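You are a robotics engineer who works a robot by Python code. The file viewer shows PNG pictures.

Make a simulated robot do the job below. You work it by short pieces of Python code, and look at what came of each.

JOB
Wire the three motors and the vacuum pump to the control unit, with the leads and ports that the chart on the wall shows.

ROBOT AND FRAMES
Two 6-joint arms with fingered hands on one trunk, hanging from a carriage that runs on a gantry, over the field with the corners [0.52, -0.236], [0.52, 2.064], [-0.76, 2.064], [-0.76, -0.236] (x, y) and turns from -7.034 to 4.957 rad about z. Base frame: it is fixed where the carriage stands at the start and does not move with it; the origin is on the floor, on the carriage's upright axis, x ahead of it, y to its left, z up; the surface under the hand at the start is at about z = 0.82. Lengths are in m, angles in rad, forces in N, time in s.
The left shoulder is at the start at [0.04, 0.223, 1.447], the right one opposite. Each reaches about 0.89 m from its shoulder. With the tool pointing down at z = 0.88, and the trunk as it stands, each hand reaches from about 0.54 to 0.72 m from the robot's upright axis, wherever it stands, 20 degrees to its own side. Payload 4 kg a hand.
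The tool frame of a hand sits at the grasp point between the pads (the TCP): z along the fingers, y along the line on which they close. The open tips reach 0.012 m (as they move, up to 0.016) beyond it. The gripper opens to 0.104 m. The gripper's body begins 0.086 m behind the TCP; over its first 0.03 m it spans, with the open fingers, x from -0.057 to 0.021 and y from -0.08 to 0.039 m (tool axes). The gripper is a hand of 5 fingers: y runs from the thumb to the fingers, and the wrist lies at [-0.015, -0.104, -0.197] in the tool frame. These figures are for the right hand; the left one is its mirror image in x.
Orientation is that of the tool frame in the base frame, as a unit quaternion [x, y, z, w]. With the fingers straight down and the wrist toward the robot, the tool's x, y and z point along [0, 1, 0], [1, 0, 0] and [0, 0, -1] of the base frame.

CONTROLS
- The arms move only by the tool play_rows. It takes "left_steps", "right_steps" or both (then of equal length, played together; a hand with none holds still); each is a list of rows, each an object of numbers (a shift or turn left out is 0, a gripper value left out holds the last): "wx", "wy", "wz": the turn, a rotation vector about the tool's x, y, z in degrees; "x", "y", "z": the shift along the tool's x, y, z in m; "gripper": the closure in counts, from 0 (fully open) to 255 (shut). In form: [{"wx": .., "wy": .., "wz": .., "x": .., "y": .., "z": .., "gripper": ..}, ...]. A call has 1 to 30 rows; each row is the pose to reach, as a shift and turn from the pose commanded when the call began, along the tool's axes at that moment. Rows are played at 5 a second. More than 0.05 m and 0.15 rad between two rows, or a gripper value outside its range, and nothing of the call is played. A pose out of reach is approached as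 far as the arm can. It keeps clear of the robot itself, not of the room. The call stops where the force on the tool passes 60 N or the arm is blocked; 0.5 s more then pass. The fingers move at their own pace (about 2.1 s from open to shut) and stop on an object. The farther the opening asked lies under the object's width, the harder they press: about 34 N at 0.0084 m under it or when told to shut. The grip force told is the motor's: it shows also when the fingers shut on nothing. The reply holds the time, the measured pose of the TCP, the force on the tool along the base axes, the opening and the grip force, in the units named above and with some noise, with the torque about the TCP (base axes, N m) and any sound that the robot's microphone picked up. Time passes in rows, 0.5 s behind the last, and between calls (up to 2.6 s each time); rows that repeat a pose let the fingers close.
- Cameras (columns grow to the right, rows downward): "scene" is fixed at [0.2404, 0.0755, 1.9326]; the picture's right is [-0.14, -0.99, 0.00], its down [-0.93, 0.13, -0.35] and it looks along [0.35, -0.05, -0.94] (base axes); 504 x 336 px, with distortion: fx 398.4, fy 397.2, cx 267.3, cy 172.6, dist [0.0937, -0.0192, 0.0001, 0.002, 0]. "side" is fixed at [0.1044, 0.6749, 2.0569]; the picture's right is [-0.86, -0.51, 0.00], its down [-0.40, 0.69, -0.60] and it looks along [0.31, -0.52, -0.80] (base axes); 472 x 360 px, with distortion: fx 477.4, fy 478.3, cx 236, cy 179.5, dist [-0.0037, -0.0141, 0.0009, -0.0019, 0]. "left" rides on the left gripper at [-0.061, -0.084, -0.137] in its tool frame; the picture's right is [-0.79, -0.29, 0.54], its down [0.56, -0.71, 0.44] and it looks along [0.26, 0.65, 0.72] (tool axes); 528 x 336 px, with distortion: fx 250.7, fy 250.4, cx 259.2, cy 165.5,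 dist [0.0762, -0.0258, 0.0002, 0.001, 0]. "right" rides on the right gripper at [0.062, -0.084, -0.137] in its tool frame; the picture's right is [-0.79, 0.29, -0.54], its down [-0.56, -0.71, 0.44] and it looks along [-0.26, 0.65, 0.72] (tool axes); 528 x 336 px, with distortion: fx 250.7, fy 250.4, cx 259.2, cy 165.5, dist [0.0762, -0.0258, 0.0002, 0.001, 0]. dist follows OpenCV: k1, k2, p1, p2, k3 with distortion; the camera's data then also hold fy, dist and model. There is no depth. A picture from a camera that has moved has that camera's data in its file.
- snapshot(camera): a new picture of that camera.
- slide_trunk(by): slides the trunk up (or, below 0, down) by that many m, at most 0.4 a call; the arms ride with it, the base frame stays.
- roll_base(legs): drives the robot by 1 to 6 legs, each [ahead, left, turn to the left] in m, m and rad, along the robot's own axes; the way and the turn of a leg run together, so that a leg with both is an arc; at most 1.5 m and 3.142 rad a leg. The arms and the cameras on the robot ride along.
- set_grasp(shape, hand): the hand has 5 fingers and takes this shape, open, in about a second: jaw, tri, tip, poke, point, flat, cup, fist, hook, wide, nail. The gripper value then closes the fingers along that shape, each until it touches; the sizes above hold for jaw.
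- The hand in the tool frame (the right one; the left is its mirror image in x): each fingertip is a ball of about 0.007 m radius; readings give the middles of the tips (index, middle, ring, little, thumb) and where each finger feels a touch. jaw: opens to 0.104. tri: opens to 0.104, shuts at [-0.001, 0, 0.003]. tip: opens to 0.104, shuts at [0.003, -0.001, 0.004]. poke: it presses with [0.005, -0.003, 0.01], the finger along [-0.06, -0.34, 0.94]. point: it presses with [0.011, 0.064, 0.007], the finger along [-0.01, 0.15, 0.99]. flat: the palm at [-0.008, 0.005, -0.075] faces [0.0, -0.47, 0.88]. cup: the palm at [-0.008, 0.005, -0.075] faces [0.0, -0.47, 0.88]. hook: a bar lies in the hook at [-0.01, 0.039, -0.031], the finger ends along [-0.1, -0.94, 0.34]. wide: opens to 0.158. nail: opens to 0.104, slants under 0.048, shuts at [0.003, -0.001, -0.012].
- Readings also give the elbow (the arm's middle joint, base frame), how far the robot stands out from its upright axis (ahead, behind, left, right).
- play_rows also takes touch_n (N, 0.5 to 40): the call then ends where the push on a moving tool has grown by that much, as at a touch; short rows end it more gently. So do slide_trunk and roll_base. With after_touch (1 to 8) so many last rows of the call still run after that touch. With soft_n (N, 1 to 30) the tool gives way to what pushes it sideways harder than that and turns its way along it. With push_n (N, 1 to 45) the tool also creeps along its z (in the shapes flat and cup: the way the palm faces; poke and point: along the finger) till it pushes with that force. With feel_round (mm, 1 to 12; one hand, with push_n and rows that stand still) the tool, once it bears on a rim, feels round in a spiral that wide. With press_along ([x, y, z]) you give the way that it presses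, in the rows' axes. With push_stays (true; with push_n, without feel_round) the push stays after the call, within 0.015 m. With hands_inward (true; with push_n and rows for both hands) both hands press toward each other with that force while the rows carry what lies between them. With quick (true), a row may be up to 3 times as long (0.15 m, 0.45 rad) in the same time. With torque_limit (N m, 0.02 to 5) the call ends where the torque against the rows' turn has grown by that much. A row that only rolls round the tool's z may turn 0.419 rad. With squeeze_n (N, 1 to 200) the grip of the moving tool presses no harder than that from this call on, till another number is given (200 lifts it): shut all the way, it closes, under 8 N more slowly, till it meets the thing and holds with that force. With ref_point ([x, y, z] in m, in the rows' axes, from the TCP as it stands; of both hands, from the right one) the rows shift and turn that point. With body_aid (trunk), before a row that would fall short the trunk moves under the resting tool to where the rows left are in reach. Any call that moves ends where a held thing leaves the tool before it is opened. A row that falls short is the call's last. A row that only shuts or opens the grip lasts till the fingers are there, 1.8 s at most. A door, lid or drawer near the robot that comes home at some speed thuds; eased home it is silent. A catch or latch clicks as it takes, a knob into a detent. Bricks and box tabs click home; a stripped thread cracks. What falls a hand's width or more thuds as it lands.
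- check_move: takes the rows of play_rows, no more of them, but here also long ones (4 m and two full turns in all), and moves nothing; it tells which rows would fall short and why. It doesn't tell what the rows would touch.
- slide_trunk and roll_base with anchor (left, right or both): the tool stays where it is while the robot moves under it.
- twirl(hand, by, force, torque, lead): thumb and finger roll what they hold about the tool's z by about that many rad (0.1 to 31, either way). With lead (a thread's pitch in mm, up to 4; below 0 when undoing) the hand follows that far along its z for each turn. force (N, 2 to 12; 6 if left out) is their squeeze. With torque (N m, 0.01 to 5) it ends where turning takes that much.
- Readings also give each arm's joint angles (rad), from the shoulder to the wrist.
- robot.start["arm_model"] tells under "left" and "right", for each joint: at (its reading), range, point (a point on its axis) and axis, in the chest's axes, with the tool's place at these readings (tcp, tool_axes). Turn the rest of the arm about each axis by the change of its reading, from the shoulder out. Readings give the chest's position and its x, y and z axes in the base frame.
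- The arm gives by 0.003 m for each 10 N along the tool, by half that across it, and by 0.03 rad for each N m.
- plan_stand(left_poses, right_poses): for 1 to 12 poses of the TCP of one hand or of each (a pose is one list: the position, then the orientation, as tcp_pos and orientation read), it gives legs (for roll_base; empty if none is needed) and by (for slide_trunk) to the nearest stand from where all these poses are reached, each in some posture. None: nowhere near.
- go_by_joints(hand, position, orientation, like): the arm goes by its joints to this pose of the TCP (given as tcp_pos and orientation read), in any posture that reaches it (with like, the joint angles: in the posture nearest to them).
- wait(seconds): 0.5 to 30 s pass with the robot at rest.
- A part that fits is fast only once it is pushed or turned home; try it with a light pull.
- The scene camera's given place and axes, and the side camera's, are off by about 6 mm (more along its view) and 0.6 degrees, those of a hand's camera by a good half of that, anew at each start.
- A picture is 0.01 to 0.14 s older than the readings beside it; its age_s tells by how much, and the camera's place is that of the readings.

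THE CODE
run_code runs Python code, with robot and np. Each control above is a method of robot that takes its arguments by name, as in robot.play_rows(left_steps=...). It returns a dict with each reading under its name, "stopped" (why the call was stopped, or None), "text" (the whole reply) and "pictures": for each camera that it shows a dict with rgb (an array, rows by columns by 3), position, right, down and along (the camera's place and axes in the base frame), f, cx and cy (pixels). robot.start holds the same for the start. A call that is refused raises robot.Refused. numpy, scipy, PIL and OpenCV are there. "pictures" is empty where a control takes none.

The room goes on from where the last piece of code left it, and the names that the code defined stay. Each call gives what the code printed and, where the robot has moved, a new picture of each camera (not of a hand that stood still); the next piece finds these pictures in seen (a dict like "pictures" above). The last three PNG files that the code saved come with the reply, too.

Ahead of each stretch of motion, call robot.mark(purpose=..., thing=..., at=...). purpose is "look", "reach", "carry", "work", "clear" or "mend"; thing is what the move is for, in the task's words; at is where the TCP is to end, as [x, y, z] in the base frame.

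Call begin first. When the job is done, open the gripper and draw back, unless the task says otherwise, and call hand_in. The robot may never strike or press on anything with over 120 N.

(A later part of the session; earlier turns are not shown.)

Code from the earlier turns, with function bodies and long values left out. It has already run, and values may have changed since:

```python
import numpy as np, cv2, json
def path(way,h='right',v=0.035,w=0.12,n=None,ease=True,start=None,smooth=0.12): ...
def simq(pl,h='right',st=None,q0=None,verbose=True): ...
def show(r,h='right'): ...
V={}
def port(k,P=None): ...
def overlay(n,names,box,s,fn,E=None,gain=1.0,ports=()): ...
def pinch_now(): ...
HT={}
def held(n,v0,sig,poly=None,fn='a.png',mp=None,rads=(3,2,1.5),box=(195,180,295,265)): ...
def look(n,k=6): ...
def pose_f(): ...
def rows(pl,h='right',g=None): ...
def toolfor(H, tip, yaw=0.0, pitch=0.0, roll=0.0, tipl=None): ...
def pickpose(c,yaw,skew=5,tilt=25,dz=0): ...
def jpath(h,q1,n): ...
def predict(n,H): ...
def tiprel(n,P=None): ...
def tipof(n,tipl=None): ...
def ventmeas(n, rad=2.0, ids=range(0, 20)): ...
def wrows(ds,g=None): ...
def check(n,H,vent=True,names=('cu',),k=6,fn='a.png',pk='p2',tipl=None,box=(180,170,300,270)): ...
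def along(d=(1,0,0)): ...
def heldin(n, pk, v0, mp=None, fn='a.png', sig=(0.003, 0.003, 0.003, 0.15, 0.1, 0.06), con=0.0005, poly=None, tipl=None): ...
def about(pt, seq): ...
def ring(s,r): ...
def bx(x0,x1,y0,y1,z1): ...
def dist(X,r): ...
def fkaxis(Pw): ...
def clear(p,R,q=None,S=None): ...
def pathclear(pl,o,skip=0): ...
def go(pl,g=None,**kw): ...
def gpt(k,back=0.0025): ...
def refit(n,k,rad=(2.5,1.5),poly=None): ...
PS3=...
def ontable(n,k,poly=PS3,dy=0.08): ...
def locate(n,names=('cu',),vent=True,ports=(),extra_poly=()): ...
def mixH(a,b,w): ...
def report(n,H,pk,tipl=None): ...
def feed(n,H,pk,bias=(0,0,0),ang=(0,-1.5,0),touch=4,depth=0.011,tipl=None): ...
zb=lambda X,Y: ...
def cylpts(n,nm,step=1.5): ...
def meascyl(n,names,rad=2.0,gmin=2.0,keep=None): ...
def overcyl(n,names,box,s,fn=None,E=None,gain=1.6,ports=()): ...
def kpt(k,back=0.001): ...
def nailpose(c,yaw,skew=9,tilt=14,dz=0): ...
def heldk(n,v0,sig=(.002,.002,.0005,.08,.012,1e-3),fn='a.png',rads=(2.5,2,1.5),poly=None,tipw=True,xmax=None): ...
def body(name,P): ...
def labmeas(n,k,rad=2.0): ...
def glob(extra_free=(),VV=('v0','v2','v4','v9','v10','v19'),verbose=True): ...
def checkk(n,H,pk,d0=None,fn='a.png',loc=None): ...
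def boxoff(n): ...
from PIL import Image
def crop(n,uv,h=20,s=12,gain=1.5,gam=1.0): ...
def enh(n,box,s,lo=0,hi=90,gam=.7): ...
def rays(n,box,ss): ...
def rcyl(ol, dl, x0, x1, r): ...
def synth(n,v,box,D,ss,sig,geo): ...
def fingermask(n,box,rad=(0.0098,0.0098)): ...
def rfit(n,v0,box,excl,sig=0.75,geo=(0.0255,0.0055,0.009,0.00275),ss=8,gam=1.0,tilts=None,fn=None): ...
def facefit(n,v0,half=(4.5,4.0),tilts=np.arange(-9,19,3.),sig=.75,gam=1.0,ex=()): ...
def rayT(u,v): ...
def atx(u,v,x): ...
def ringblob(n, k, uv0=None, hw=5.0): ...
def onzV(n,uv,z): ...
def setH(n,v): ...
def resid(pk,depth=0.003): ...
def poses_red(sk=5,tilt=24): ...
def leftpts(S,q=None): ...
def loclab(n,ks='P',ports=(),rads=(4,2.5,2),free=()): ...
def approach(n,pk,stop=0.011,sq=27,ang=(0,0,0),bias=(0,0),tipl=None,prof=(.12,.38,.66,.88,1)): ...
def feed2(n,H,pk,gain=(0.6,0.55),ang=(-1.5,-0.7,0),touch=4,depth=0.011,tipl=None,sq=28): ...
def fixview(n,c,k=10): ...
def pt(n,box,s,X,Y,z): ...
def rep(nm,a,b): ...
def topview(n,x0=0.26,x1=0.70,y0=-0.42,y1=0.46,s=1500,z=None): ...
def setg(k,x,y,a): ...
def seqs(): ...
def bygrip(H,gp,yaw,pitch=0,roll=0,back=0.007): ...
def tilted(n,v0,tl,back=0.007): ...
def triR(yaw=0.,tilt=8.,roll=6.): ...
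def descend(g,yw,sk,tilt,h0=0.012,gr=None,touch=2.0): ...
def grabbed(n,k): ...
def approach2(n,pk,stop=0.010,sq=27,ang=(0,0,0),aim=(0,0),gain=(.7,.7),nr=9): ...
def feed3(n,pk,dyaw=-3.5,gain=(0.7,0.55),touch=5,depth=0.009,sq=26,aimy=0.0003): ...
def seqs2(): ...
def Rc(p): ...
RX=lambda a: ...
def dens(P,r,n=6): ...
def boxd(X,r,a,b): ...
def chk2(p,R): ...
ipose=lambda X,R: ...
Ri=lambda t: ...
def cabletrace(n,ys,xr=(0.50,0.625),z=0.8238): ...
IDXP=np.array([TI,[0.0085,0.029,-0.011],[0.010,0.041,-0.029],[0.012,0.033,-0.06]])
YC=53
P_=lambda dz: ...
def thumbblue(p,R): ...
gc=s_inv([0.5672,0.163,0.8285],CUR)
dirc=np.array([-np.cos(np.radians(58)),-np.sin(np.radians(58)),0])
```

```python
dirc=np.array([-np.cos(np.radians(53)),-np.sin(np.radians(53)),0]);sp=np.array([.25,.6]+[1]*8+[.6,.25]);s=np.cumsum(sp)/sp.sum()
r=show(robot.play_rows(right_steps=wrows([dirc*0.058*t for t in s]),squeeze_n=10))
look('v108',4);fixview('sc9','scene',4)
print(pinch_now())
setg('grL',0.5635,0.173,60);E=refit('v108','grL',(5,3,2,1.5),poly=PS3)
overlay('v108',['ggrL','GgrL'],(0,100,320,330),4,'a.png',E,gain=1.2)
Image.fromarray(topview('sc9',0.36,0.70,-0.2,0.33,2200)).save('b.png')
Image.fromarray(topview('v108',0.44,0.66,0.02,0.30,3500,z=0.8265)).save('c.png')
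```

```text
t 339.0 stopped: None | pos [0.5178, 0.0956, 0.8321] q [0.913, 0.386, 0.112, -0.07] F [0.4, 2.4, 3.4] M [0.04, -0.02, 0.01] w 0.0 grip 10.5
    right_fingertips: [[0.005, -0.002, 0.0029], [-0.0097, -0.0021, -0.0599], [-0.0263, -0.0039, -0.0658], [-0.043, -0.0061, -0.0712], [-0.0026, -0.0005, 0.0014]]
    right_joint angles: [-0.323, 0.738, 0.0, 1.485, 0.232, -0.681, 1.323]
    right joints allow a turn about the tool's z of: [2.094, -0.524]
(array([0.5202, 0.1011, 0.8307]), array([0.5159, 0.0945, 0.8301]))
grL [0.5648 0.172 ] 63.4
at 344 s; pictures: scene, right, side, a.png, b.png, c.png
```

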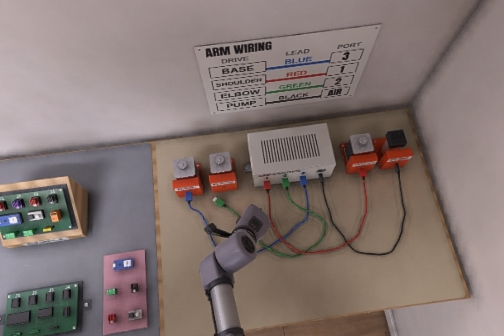

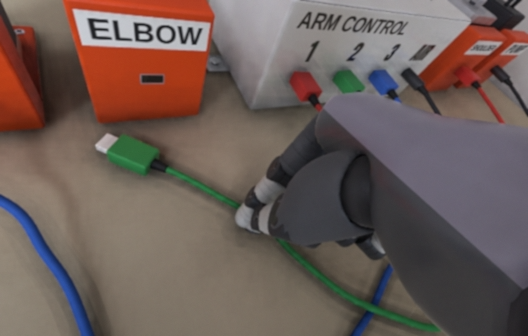

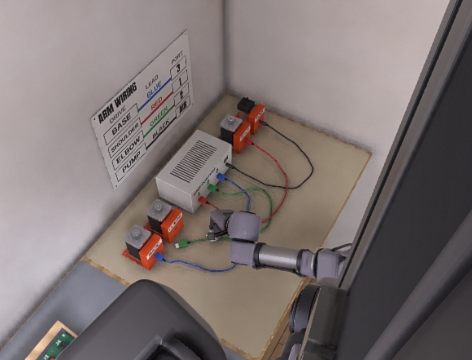

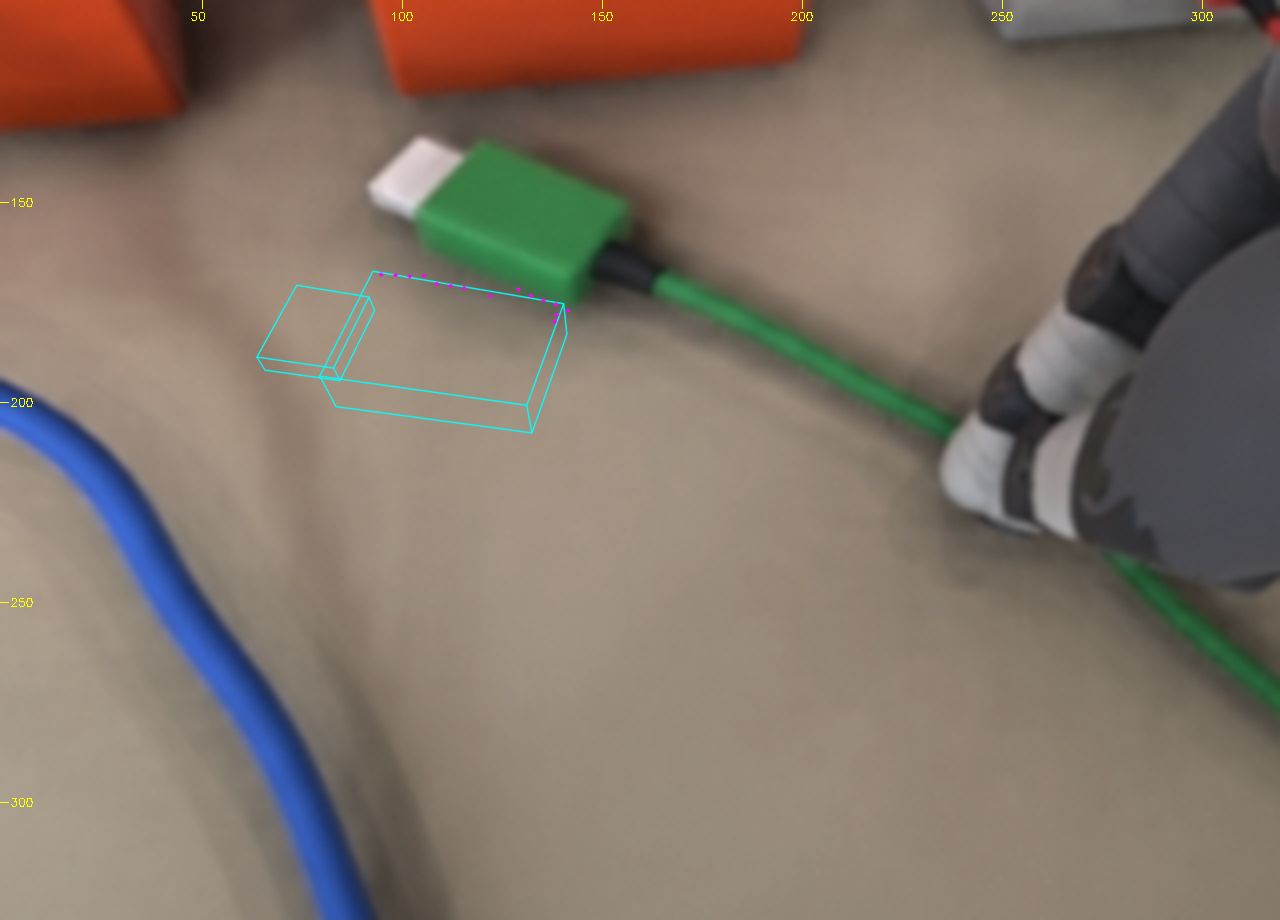

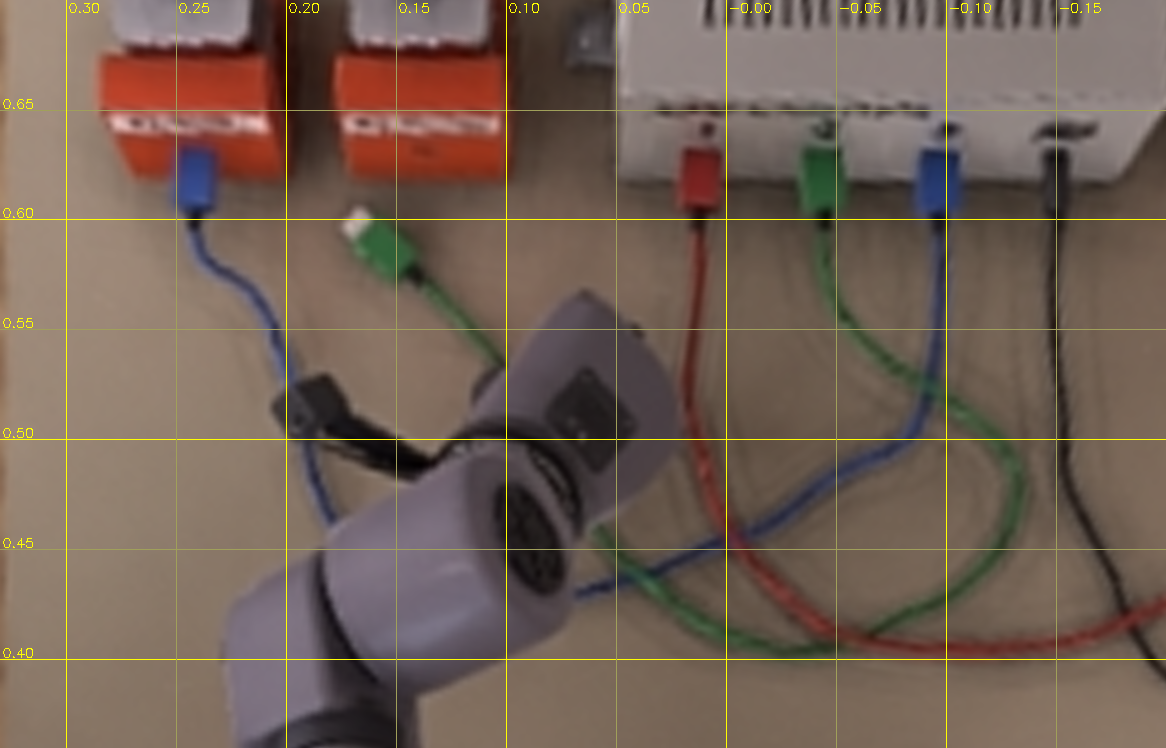

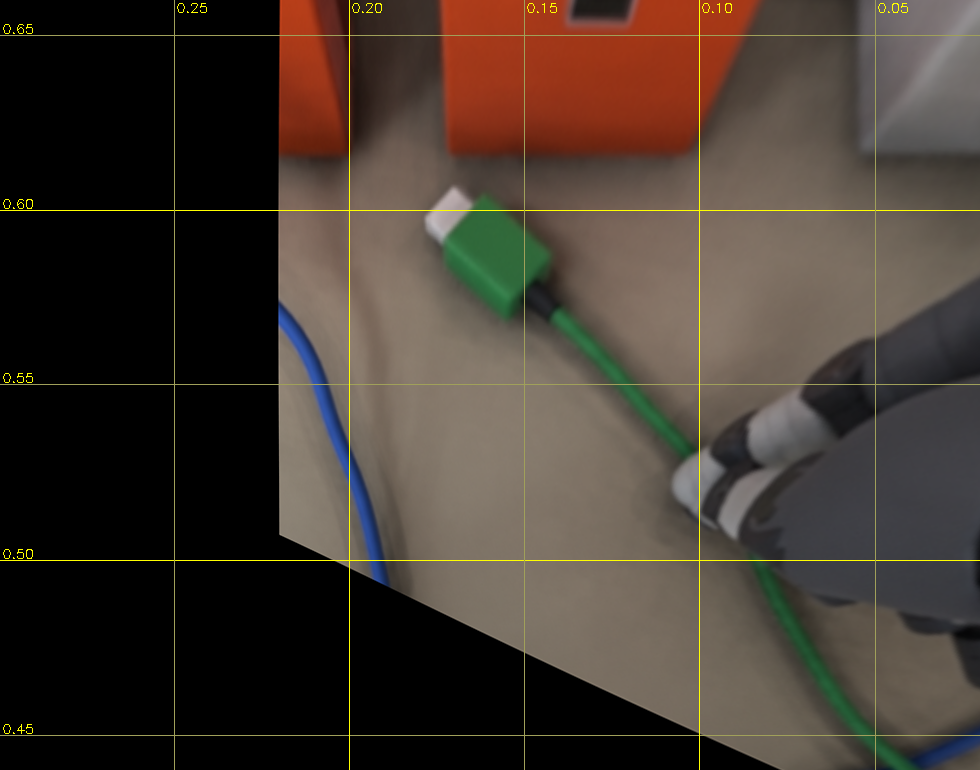

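```python
setg('grL',0.586,0.158,46);E=refit('v108','grL',(4,3,2,1.5),poly=PS3)
g,yw=gpt('grL');p0,R0=pose_f()
way=[(p0+[0.003,0.003,0.012],R0),pickpose(g-0.02*np.array([.7,.7,0]),yw,11,22,0.022),pickpose(g,yw,11,24,0.016)]
pl=path(way,v=0.016,w=0.06,start=(p0,R0),smooth=0.1)
o=simq(pl+[pickpose(g,yw,11,24,0)]);pathclear(pl+[pickpose(g,yw,11,24,0)],o);print(chk2(*pickpose(g,yw,11,24,0)))
robot.mark(purpose='reach',thing='green lead plug',at=[float(a) for a in pickpose(g,yw,11,24,0)[0]])
rr=[{'gripper':178}]+rows(pl,g=178)
print(robot.check_move(right_steps=rr)['text'].split('\n')[0])
r=show(robot.play_rows(right_steps=rr))
look('v109',4)
E=refit('v109','grL',(4,3,2,1.5))
overlay('v109',['ggrL','GgrL','bE'],(150,110,330,290),6,'a.png',E,gain=1.3,ports=('pE',))
print(pinch_now())
```

```text
grL [0.5857 0.1582] 47.5
right 9 rows; max err 0.0000 min margin 0.82 end q [-0.12  0.55  1.4   0.07 -0.72  1.45] joints min y 0.103 max x 0.480 min z 0.968 elbow [0.14 0.21 1.09] wrist [0.45 0.17 1.01]
clearance {'wrist': ('E', 0.114), 'cam': ('B', 0.103), 'thumb': ('E', 0.052), 'fing': ('E', 0.012), 'fore': ('B', 0.149)}
{'i': [np.float64(84.6), np.float64(87.9), np.float64(54.8), np.float64(7.2)], 't': [np.float64(55.9), np.float64(47.7), np.float64(49.1), np.float64(40.1)]}
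every row is in reach
t 348.8 stopped: None | pos [0.5805, 0.1503, 0.846] q [0.928, 0.309, 0.186, -0.091] F [-0.2, -0.7, 0.8] M [0.01, 0.02, -0.01] w 0.033 grip 0.1
    right_fingertips: [[0.007, 0.0219, 0.004], [-0.0091, -0.0045, -0.0471], [-0.0265, -0.0074, -0.0564], [-0.0416, -0.0102, -0.0621], [-0.0001, -0.0239, 0.0025]]
    right_joint angles: [-0.136, 0.579, 0.0, 1.457, 0.099, -0.771, 1.456]
    right joints allow a turn about the tool's z of: [2.094, -0.698]
grL [0.5869 0.1635] 35.6
(array([0.6001, 0.1379, 0.844 ]), array([0.5666, 0.1699, 0.845 ]))
at 349 s; pictures: scene, right, side, a.png
```

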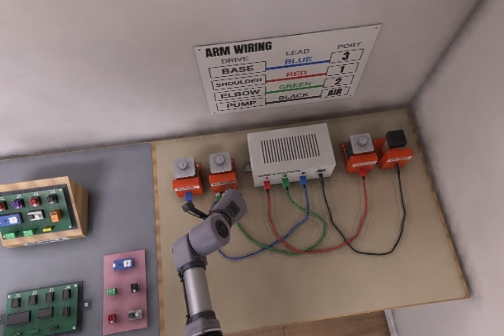

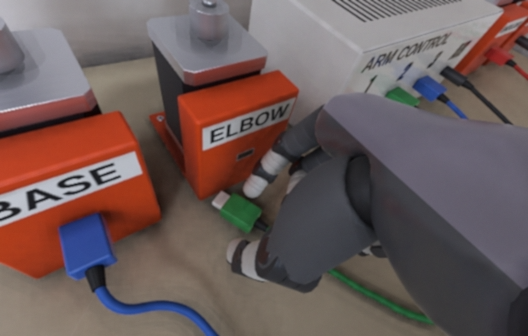

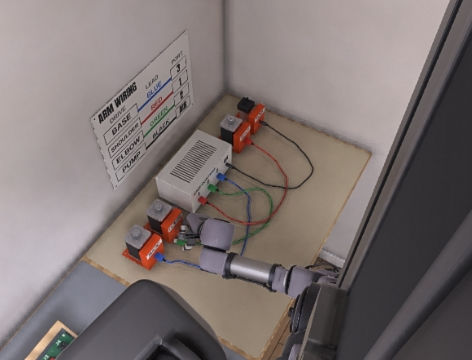

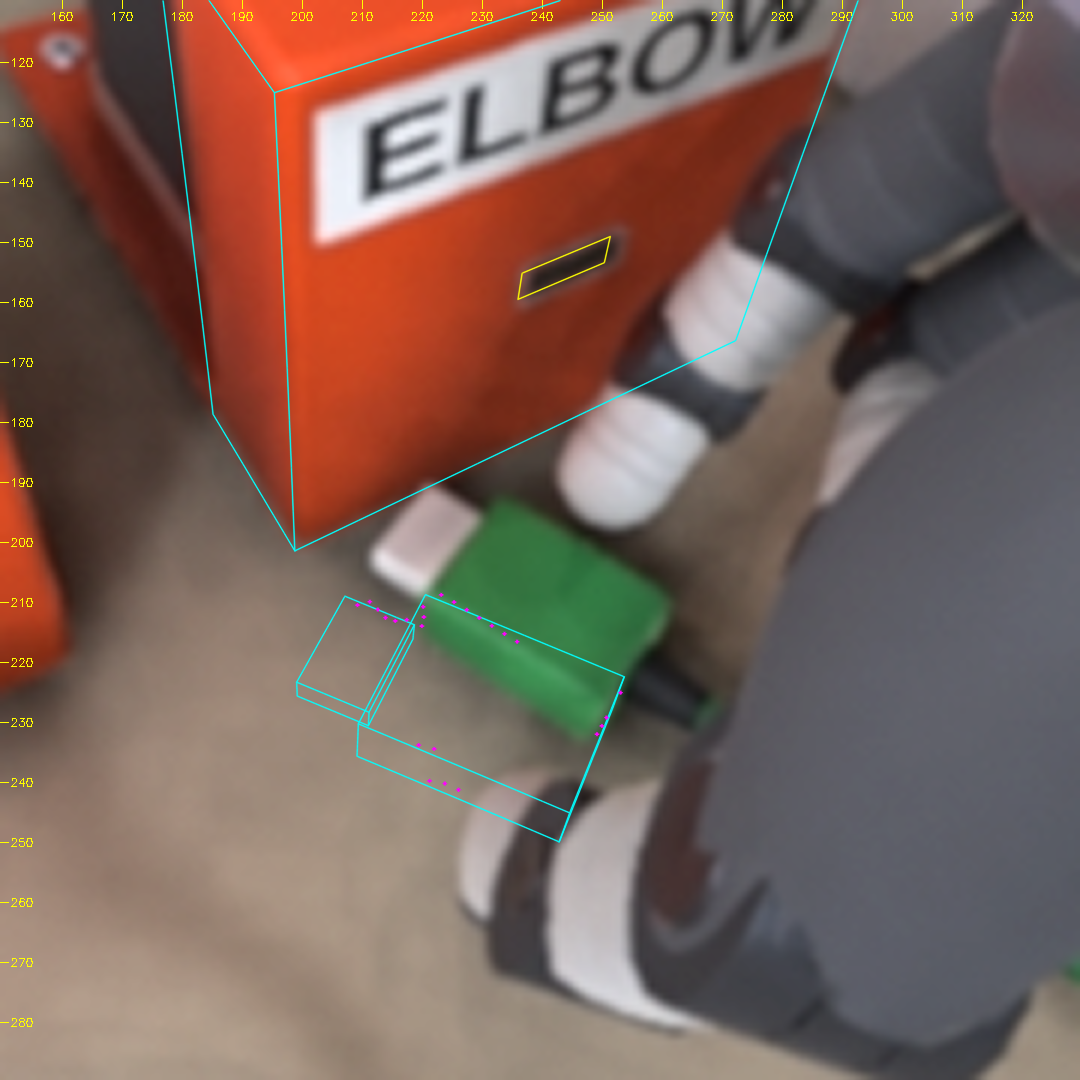

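```python
a_=onzV('v109',(240,212),0.8314);b_=onzV('v109',(221,199),0.8285);c_=onzV('v109',(254,219),0.8314);print(a_,b_,c_)
setg('grL',a_[0],a_[1],np.degrees(np.arctan2(*(b_-c_)[1::-1])))
E=refit('v109','grL',(4,3,2,1.5));E=refit('v109','grL',(2,1.5))
overlay('v109',['ggrL','GgrL','bE'],(190,170,290,260),10,'a.png',E,gain=1.3,ports=('pE',))
g,yw=gpt('grL')
TI=np.array([0.007,0.0219,0.004]);TT=np.array([0,-0.0239,0.0025]);IDXP[0]=TI;THP=np.array([TT,[0,-0.033,-0.018],[0,-0.040,-0.045],[0,-0.035,-0.07]])
p,R=pickpose(g,yw,11,24,0);print(g,yw,{k:[float(a) for a in v] for k,v in chk2(p,R).items()},clear(p,R),p+R@TI,p+R@TT,thumbblue(p,R))
for n in('v104','v108','v109'):
    E=loclab(n,'E',('pE',))
```

```text
[0.5932 0.153  0.8314] [0.6105 0.1587 0.8285] [0.5834 0.1471 0.8314]
grL [0.5948 0.151 ] 25.4
grL [0.5948 0.151 ] 25.4
[0.5922 0.1484 0.8285] 25.372521852581894 {'i': [95.3, 98.8, 65.2, 11.0], 't': [42.3, 38.3, 37.3, 28.1]} {'wrist': ('B', np.float64(0.096)), 'cam': ('B', np.float64(0.082)), 'thumb': ('E', np.float64(0.036)), 'fing': ('E', np.float64(0.016))} [0.6013 0.1274 0.8286] [0.5822 0.1697 0.8293] 20.3
v104 d [-0.5 -0.1 -0.   0.2  0.4 -0.9] [] pts 36 [('pE', [-0.12, -0.08])]
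v108 d [-0.5 -0.2  0.3  0.1  0.5 -0.5] [] pts 36 [('pE', [-0.48, 0.04])]
v109 d [ 0.1  0.4  0.   0.7 -0.1 -0.1] [] pts 33 [('pE', [-0.04, -0.0])]
at 349 s; pictures: a.png
```

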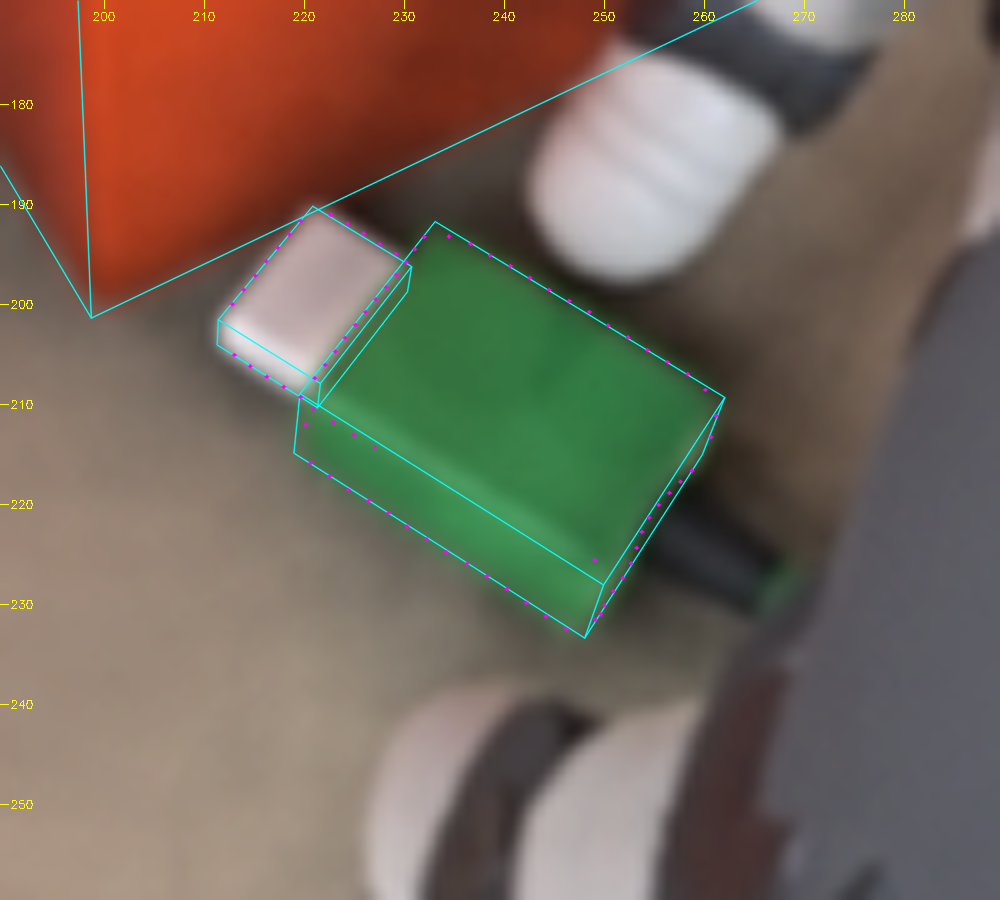

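```python
E=refit('v109','grL',(2,1.5));g,yw=gpt('grL')
robot.mark(purpose='reach',thing='green lead plug',at=[float(a) for a in pickpose(g,yw,11,24,0)[0]])
r=descend(g,yw,11,24,h0=0.013)
look('v110',3);E=refit('v110','grL',(3,2,1.5))
overlay('v110',['ggrL','GgrL','bE'],(190,170,300,270),9,'a.png',E,gain=1.3,ports=('pE',))
print(gpt('grL'),pinch_now())
```

```text
grL [0.5948 0.1515] 25.3
right 18 rows; max err 0.0000 min margin 0.84 end q [-0.02  0.44  1.32 -0.22 -0.94  1.84] joints min y 0.159 max x 0.497 min z 0.964 elbow [0.16 0.25 1.07] wrist [0.47 0.21 1.01]
clearance {'wrist': ('B', 0.093), 'cam': ('B', 0.078), 'thumb': ('E', 0.036), 'fing': ('E', 0.012), 'fore': ('B', 0.122)}
t 352.6 stopped: stopped in row 16 (right hand): the force on the tool changed by as much as was asked; the commanded pose now lies on the row's line, as far along as the tool got | pos [0.5882, 0.1454, 0.8315] q [0.969, 0.13, 0.205, -0.052] F [0.2, 0.3, 0.4] M [0.01, 0.04, -0.02] w 0.0324 grip 0.0
    right_fingertips: [[0.007, 0.0219, 0.004], [-0.0091, -0.0045, -0.0471], [-0.0265, -0.0074, -0.0564], [-0.0416, -0.0102, -0.0621], [-0.0001, -0.0239, 0.0025]]
    right_touch: [-, -, -, -, [-0.0056, -0.0264, 0.0111]]
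    right_joint angles: [-0.028, 0.443, 0.0, 1.342, -0.208, -0.944, 1.834]
    right joints allow a turn about the tool's z of: [2.094, -0.873]
    stopped in row 16 (right hand): the force on the tool changed by as much as was asked; the commanded pose now lies on the row's line, as far along as the tool got
tips (array([0.6019, 0.1266, 0.8297]), array([0.5825, 0.1687, 0.8303])) aim [0.5923 0.1489 0.8285]
grL [0.5946 0.1515] 25.0
(array([0.5921, 0.1489, 0.8285]), np.float64(24.973839165793112)) (array([0.6019, 0.1266, 0.8297]), array([0.5825, 0.1687, 0.8303]))
at 353 s; pictures: scene, right, side, a.png
```

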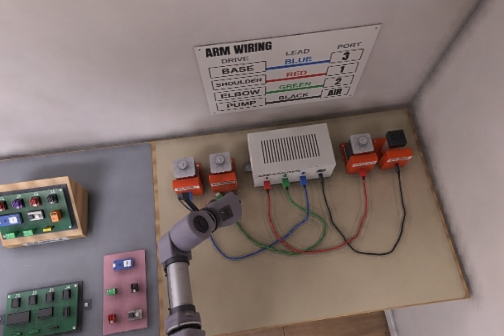

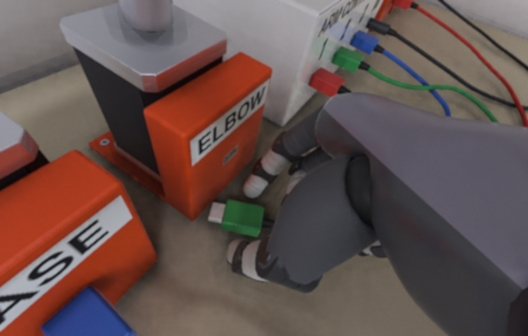

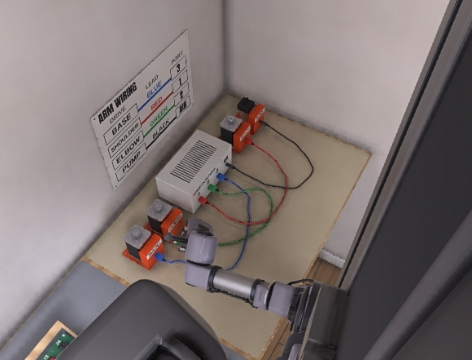

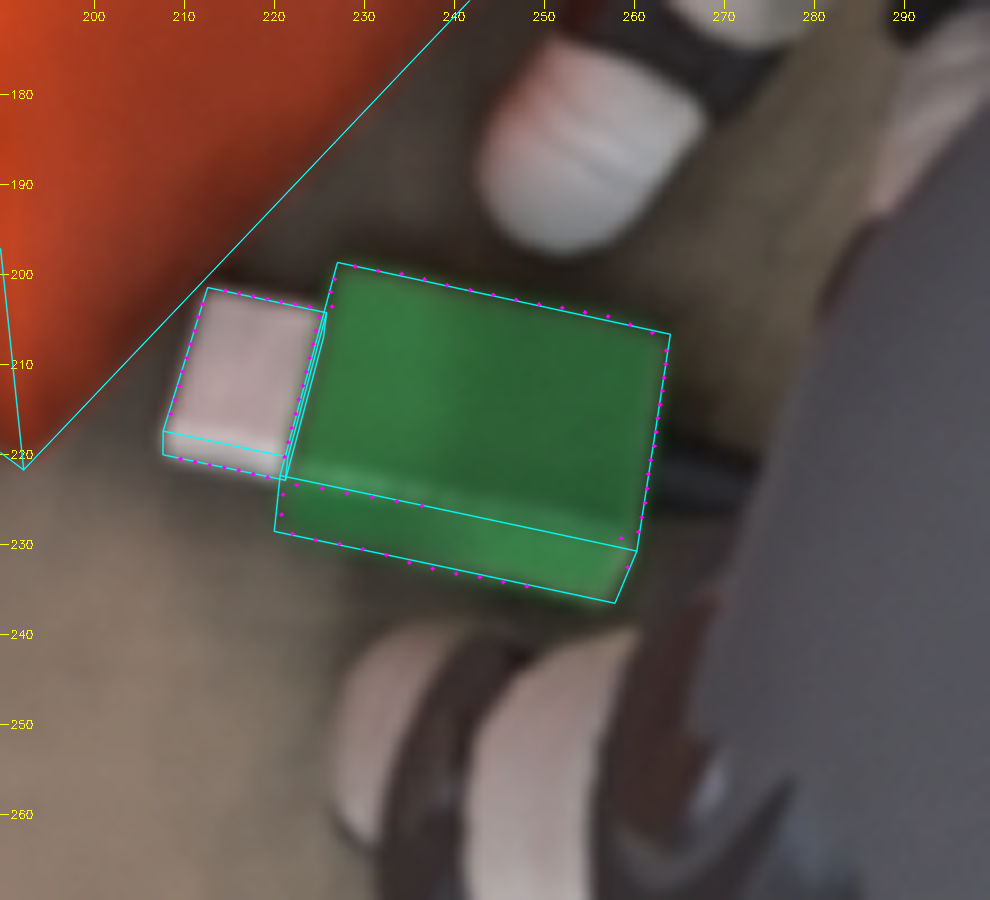

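```python
r=show(robot.play_rows(right_steps=[dict(gripper=255)]*3,squeeze_n=14))
look('v111',3);grabbed('v111','grL')
```

```text
t 354.7 stopped: None | pos [0.5884, 0.1455, 0.832] q [0.969, 0.13, 0.205, -0.052] F [0.5, 1.0, 2.6] M [0.1, 0.02, -0.02] w 0.0107 grip 14.0
    right_mean force: [-0.05, 0.82, 2.2]
    right_fingertips: [[0.0058, 0.0088, 0.0034], [-0.0101, -0.0027, -0.056], [-0.0275, -0.0054, -0.0647], [-0.0418, -0.009, -0.0698], [-0.001, -0.0172, 0.0028]]
    right_touch: [[0.0048, 0.0044, 0.0037], -, -, -, [-0.0011, -0.0143, 0.0039]]
    right_joint angles: [-0.028, 0.443, 0.0, 1.344, -0.206, -0.946, 1.834]
    right joints allow a turn about the tool's z of: [2.094, -0.873]
n 66 rms 0.491
held centre [0.5921 0.155  0.8265] yaw,pitch,roll [31.2  0.3 -0.8] sd [0.12 0.18 0.28] [0.6 0.8 1.5] in tool [ 0.0031 -0.0049  0.0069] [ 0.872  -0.2647  0.4119]
tips [[-2.8, -13.7, 3.4], [-2.1, 13.1, 2.8]]
at 355 s; pictures: scene, right, side, b.png
```

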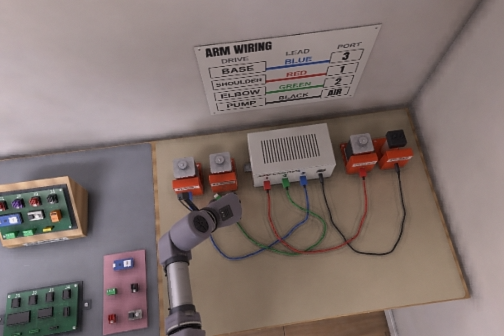

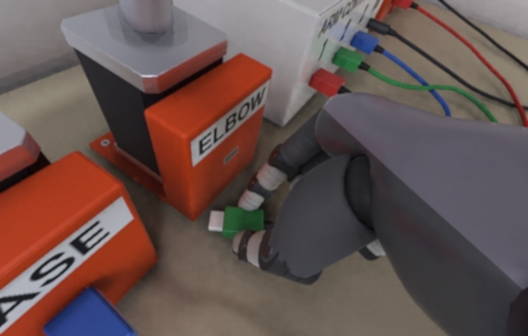

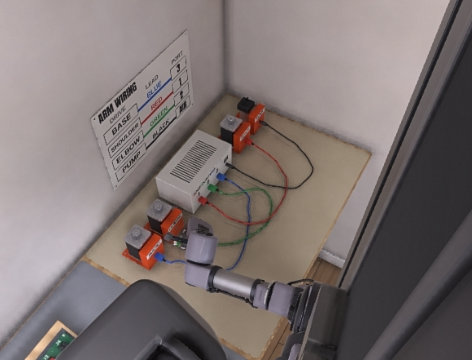

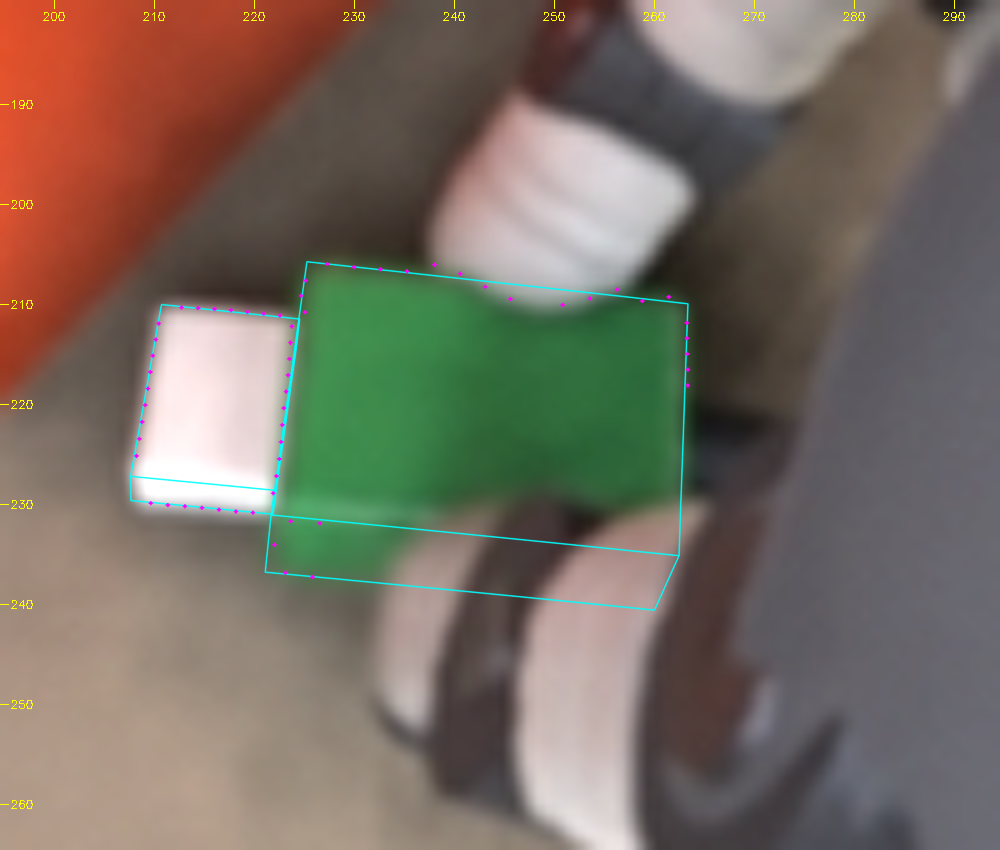

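```python
H=HT['v111'];p0,R0=pose_f()
pe,Re=toolfor(H,port('pE')-[0.022,0,0],0,1.5,0)
lift=[(p0+[-0.3*z,0,z],R0) for z in (0.003,0.009)]
pl=lift+path([(pe,Re)],v=0.012,w=0.09,start=lift[-1])
robot.mark(purpose='carry',thing='green lead plug to the ELBOW motor',at=[float(a) for a in pe])
r=go(pl,squeeze_n=16)
look('v112',5)
E2=held('v112',predict('v112',H),[.001,.001,.0008,.06,.06,.04],poly=PS3,fn='b.png')
report('v112',HT['v112'],'pE');print('tips',(tiprel('v112')*1e3).round(1).tolist());print('blob',ringblob('v112','pE'))
overlay('v112',['LE','bE','hv112','Hv112'],(110,100,300,290),6,'a.png',None,gain=1.3,ports=('pE',))
```

```text
right 11 rows; max err 0.0000 min margin 0.59 end q [ 0.08  0.39  1.37 -0.31 -1.41  2.2 ] joints min y 0.188 max x 0.515 min z 0.971 elbow [0.19 0.27 1.07] wrist [0.51 0.25 1.05]
clearance {'wrist': ('B', 0.099), 'cam': ('B', 0.086), 'thumb': ('E', 0.037), 'fing': ('E', 0.017), 'fore': ('B', 0.11)}
t 357.4 stopped: None | pos [0.5702, 0.1319, 0.8661] q [0.97, -0.139, 0.199, 0.0] F [0.7, -0.8, -0.1] M [0.01, -0.01, -0.01] w 0.0098 grip 7.4
    right_fingertips: [[0.0056, 0.0095, 0.0043], [-0.0103, -0.0027, -0.0592], [-0.0272, -0.0042, -0.0658], [-0.0435, -0.0064, -0.0708], [-0.0001, -0.0176, 0.003]]
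    right_touch: [[0.0049, 0.0059, 0.0035], -, -, -, [0.0017, -0.0125, 0.0023]]
    right_joint angles: [0.084, 0.391, 0.0, 1.368, -0.307, -1.419, 2.197]
    right joints allow a turn about the tool's z of: [1.047, -5.411]
n 68 rms 0.523
held centre [0.5773 0.1359 0.86  ] yaw,pitch,roll [-2.5  0.8 -0.4] sd [0.11 0.31 0.6 ] [0.7 1.5 2.1] in tool [ 0.0039 -0.0043  0.0082] [ 0.8886 -0.2241  0.4001]
v112 tip-port mm [-20.89  -1.7    0.17] ypr [-2.5  0.8 -0.4]
tips [[-3.1, -13.7, 3.3], [-2.6, 14.0, 4.0]]
blob (array([174.7404, 215.724 ]), array([175.1203, 216.1497]))
at 358 s; pictures: scene, right, side, b.png, a.png
```

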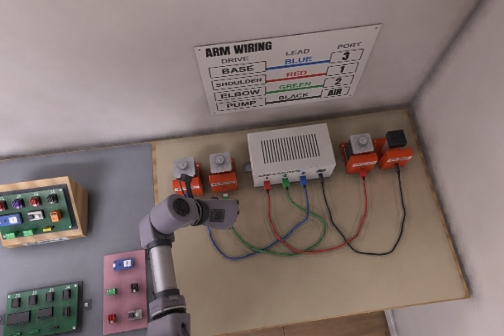

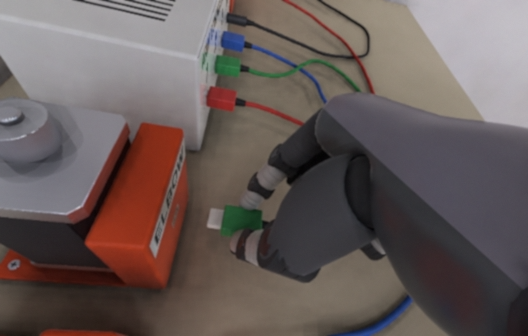

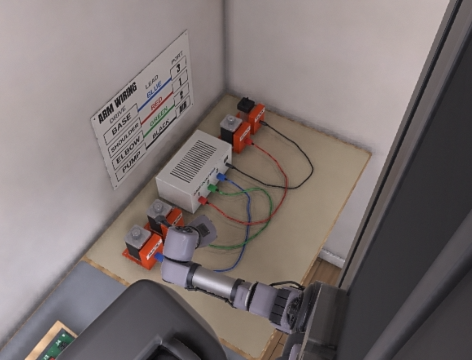

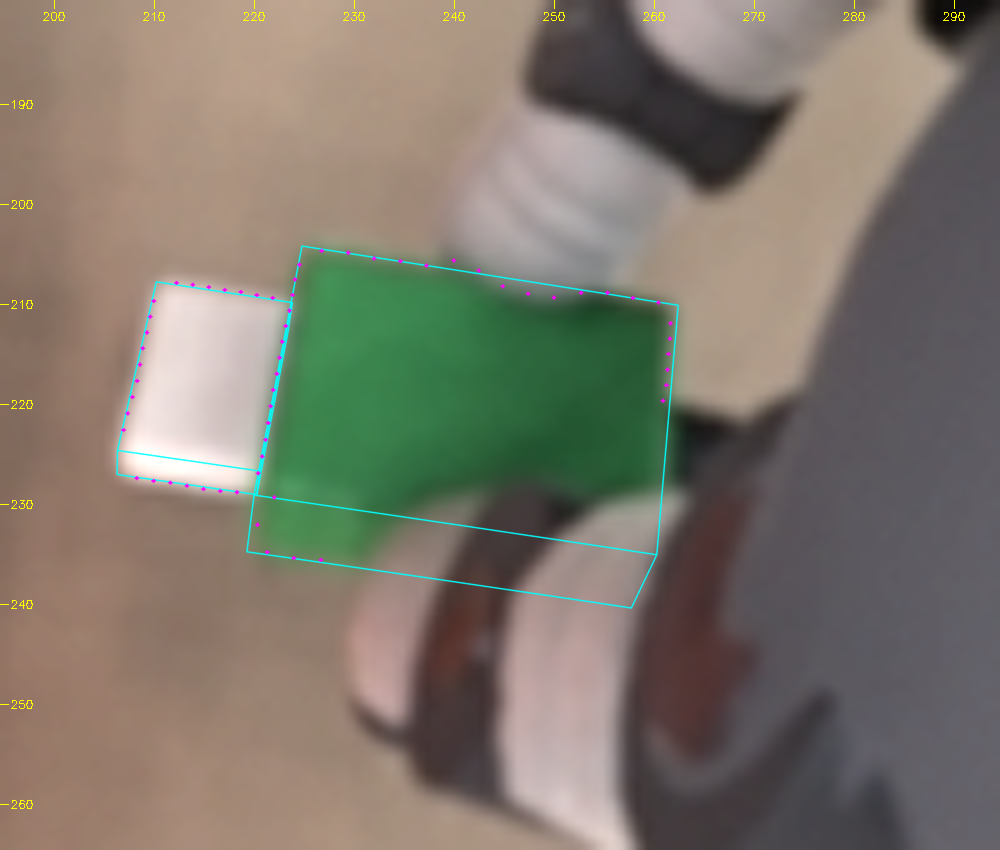

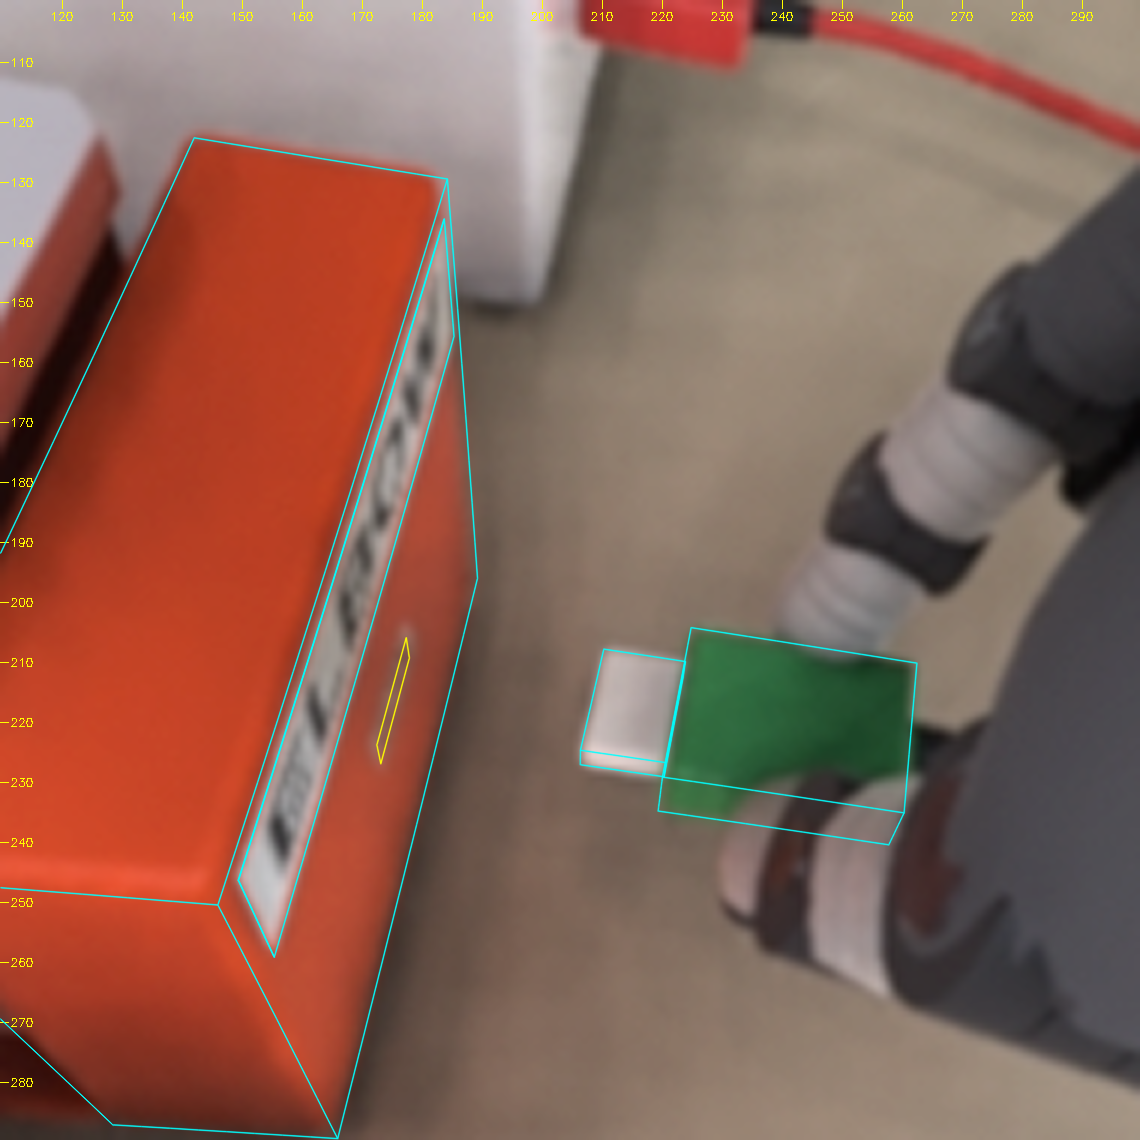

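```python
robot.mark(purpose='carry',thing='green lead plug into the ELBOW motor',at=[0.600,0.133,0.866])
r=approach2('v112','pE',stop=0.009,ang=(-2.5,0,0),gain=(.5,.6),nr=6)
look('v113',5)
E2=held('v113',predict('v113',HT['v112']),[.0007,.0007,.0006,.05,.04,.04],poly=PS3,fn=None)
report('v113',HT['v113'],'pE');print('tips',(tiprel('v113')*1e3).round(1).tolist())
overlay('v113',['LE','bE','hv113','Hv113'],(140,120,300,290),7,'a.png',E2,gain=1.3,ports=('pE',))
```

```text
t 358.9 stopped: None | pos [0.5827, 0.1332, 0.8641] q [0.969, -0.137, 0.206, 0.0] F [0.1, 0.5, -0.3] M [0.0, 0.0, 0.02] w 0.0097 grip 12.5
    right_fingertips: [[0.0056, 0.0095, 0.0043], [-0.0103, -0.0027, -0.0592], [-0.0272, -0.0042, -0.0658], [-0.0435, -0.0064, -0.0708], [0.0006, -0.0169, 0.0021]]
    right_touch: [[0.0047, 0.0053, 0.0038], -, -, -, [0.0012, -0.0121, 0.0035]]
    right_joint angles: [0.12, 0.38, 0.0, 1.316, -0.326, -1.386, 2.203]
    right joints allow a turn about the tool's z of: [1.047, -1.745]
n 66 rms 0.495
held centre [0.5896 0.1366 0.858 ] yaw,pitch,roll [-1.  -0.  -0.7] sd [0.11 0.26 0.48] [0.7 1.3 2.2] in tool [ 0.0034 -0.004   0.0085] [ 0.8822 -0.2472  0.4008]
v113 tip-port mm [-8.56 -0.4  -1.49] ypr [-1.  -0.  -0.7]
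tips [[-3.1, -13.5, 3.8], [-1.8, 13.4, 5.6]]
at 359 s; pictures: scene, right, side, a.png
```

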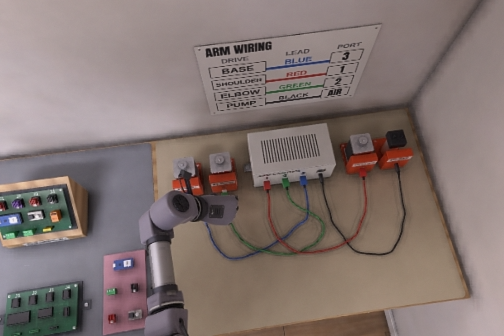

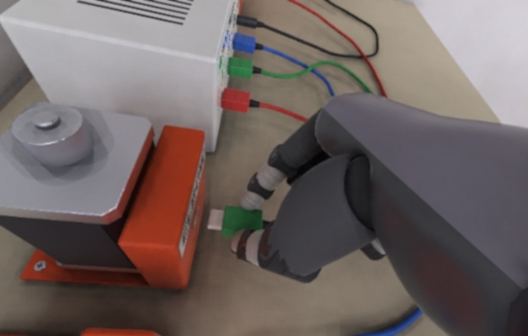

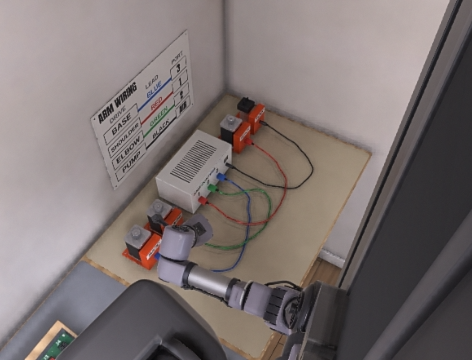

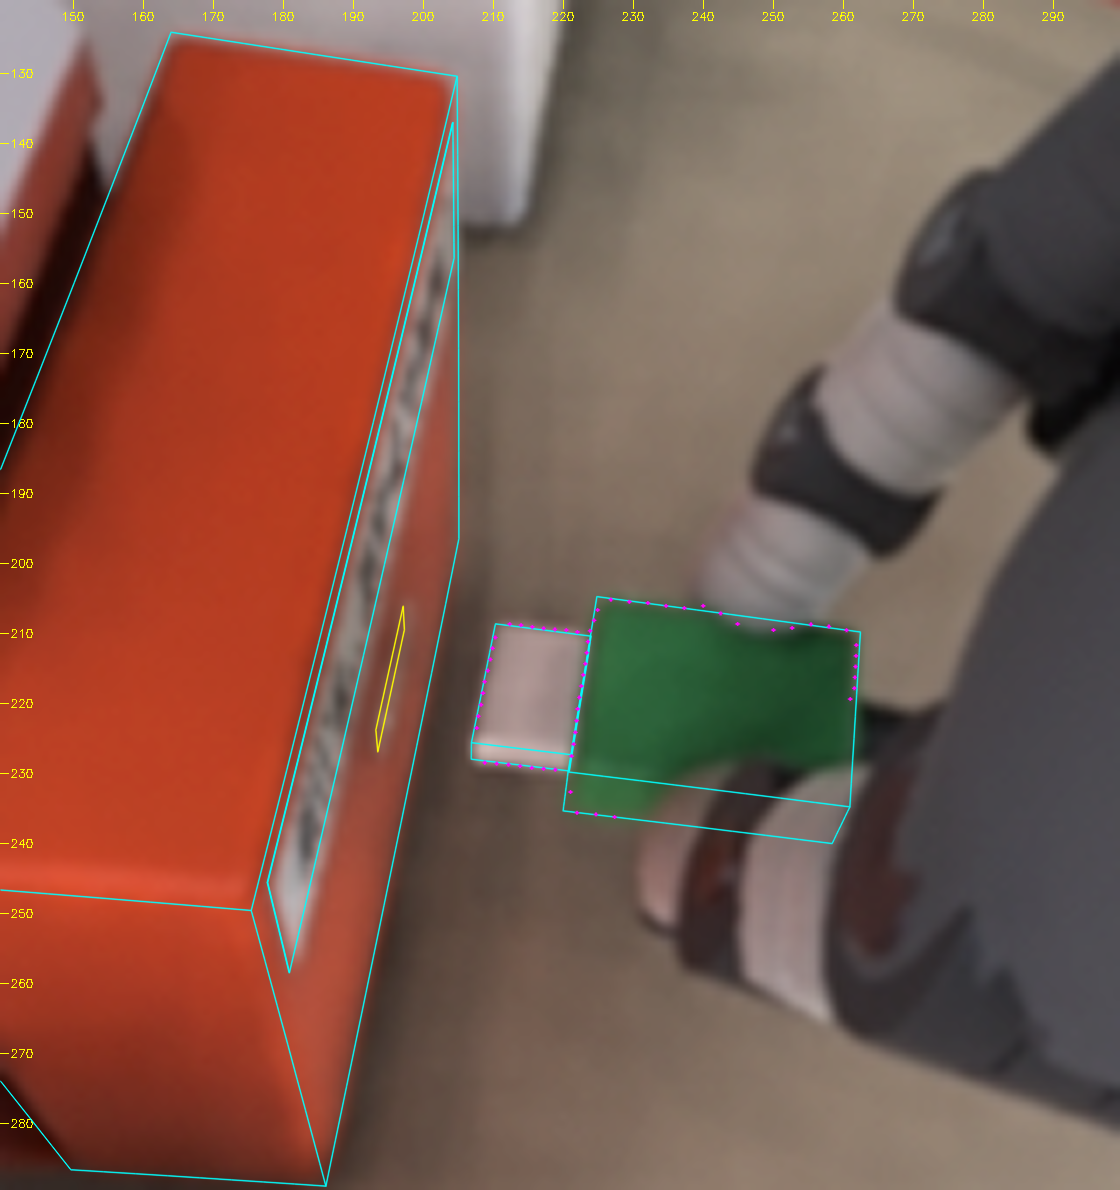

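```python
robot.mark(purpose='work',thing='green lead plug into the ELBOW motor',at=[0.600,0.133,0.866])
r=feed3('v113','pE',dyaw=-0.5,gain=(0.7,0.75),aimy=0.0004)
look('v114',4)
E2=held('v114',predict('v114',HT['v113']),[.001,.0007,.0006,.06,.04,.04],poly=PS3,fn=None)
report('v114',HT['v114'],'pE');print('tips',(tiprel('v114')*1e3).round(1).tolist());resid('pE')
overlay('v114',['LE','bE','hv114','Hv114'],(170,170,290,270),9,'a.png',E2,gain=1.3,ports=('pE',))
```

```text
t 361.7 stopped: stopped in row 11 (right hand): the force on the tool changed by as much as was asked; the commanded pose now lies on the row's line, as far along as the tool got | pos [0.5941, 0.1327, 0.8653] q [0.969, -0.133, 0.207, -0.005] F [-2.3, -0.4, -0.3] M [0.01, 0.01, 0.01] w 0.0069 grip 26.3
    right_fingertips: [[0.0056, 0.0095, 0.0043], [-0.0103, -0.0027, -0.0592], [-0.0272, -0.0042, -0.0658], [-0.0435, -0.0064, -0.0708], [-0.0012, -0.016, 0.0028]]
    right_touch: [[0.0062, 0.007, 0.0042], -, -, -, [-0.0001, -0.011, 0.0028]]
    right_joint angles: [0.157, 0.379, 0.0, 1.276, -0.323, -1.368, 2.187]
    right joints allow a turn about the tool's z of: [1.222, -1.745]
    stopped in row 11 (right hand): the force on the tool changed by as much as was asked; the commanded pose now lies on the row's line, as far along as the tool got
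n 62 rms 0.459
held centre [0.6008 0.136  0.8593] yaw,pitch,roll [ 1.2 -1.7 -0.3] sd [0.11 0.26 0.48] [0.7 1.4 2.2] in tool [ 0.0031 -0.0034  0.0082] [ 0.8849 -0.2783  0.3734]
v114 tip-port mm [ 2.62 -0.17  0.5 ] ypr [ 1.2 -1.7 -0.3]
tips [[-2.8, -12.9, 3.8], [-2.3, 13.5, 4.2]]
socket moment [ 0.013 -0.012  0.015]
at 362 s; pictures: scene, right, side, a.png
```

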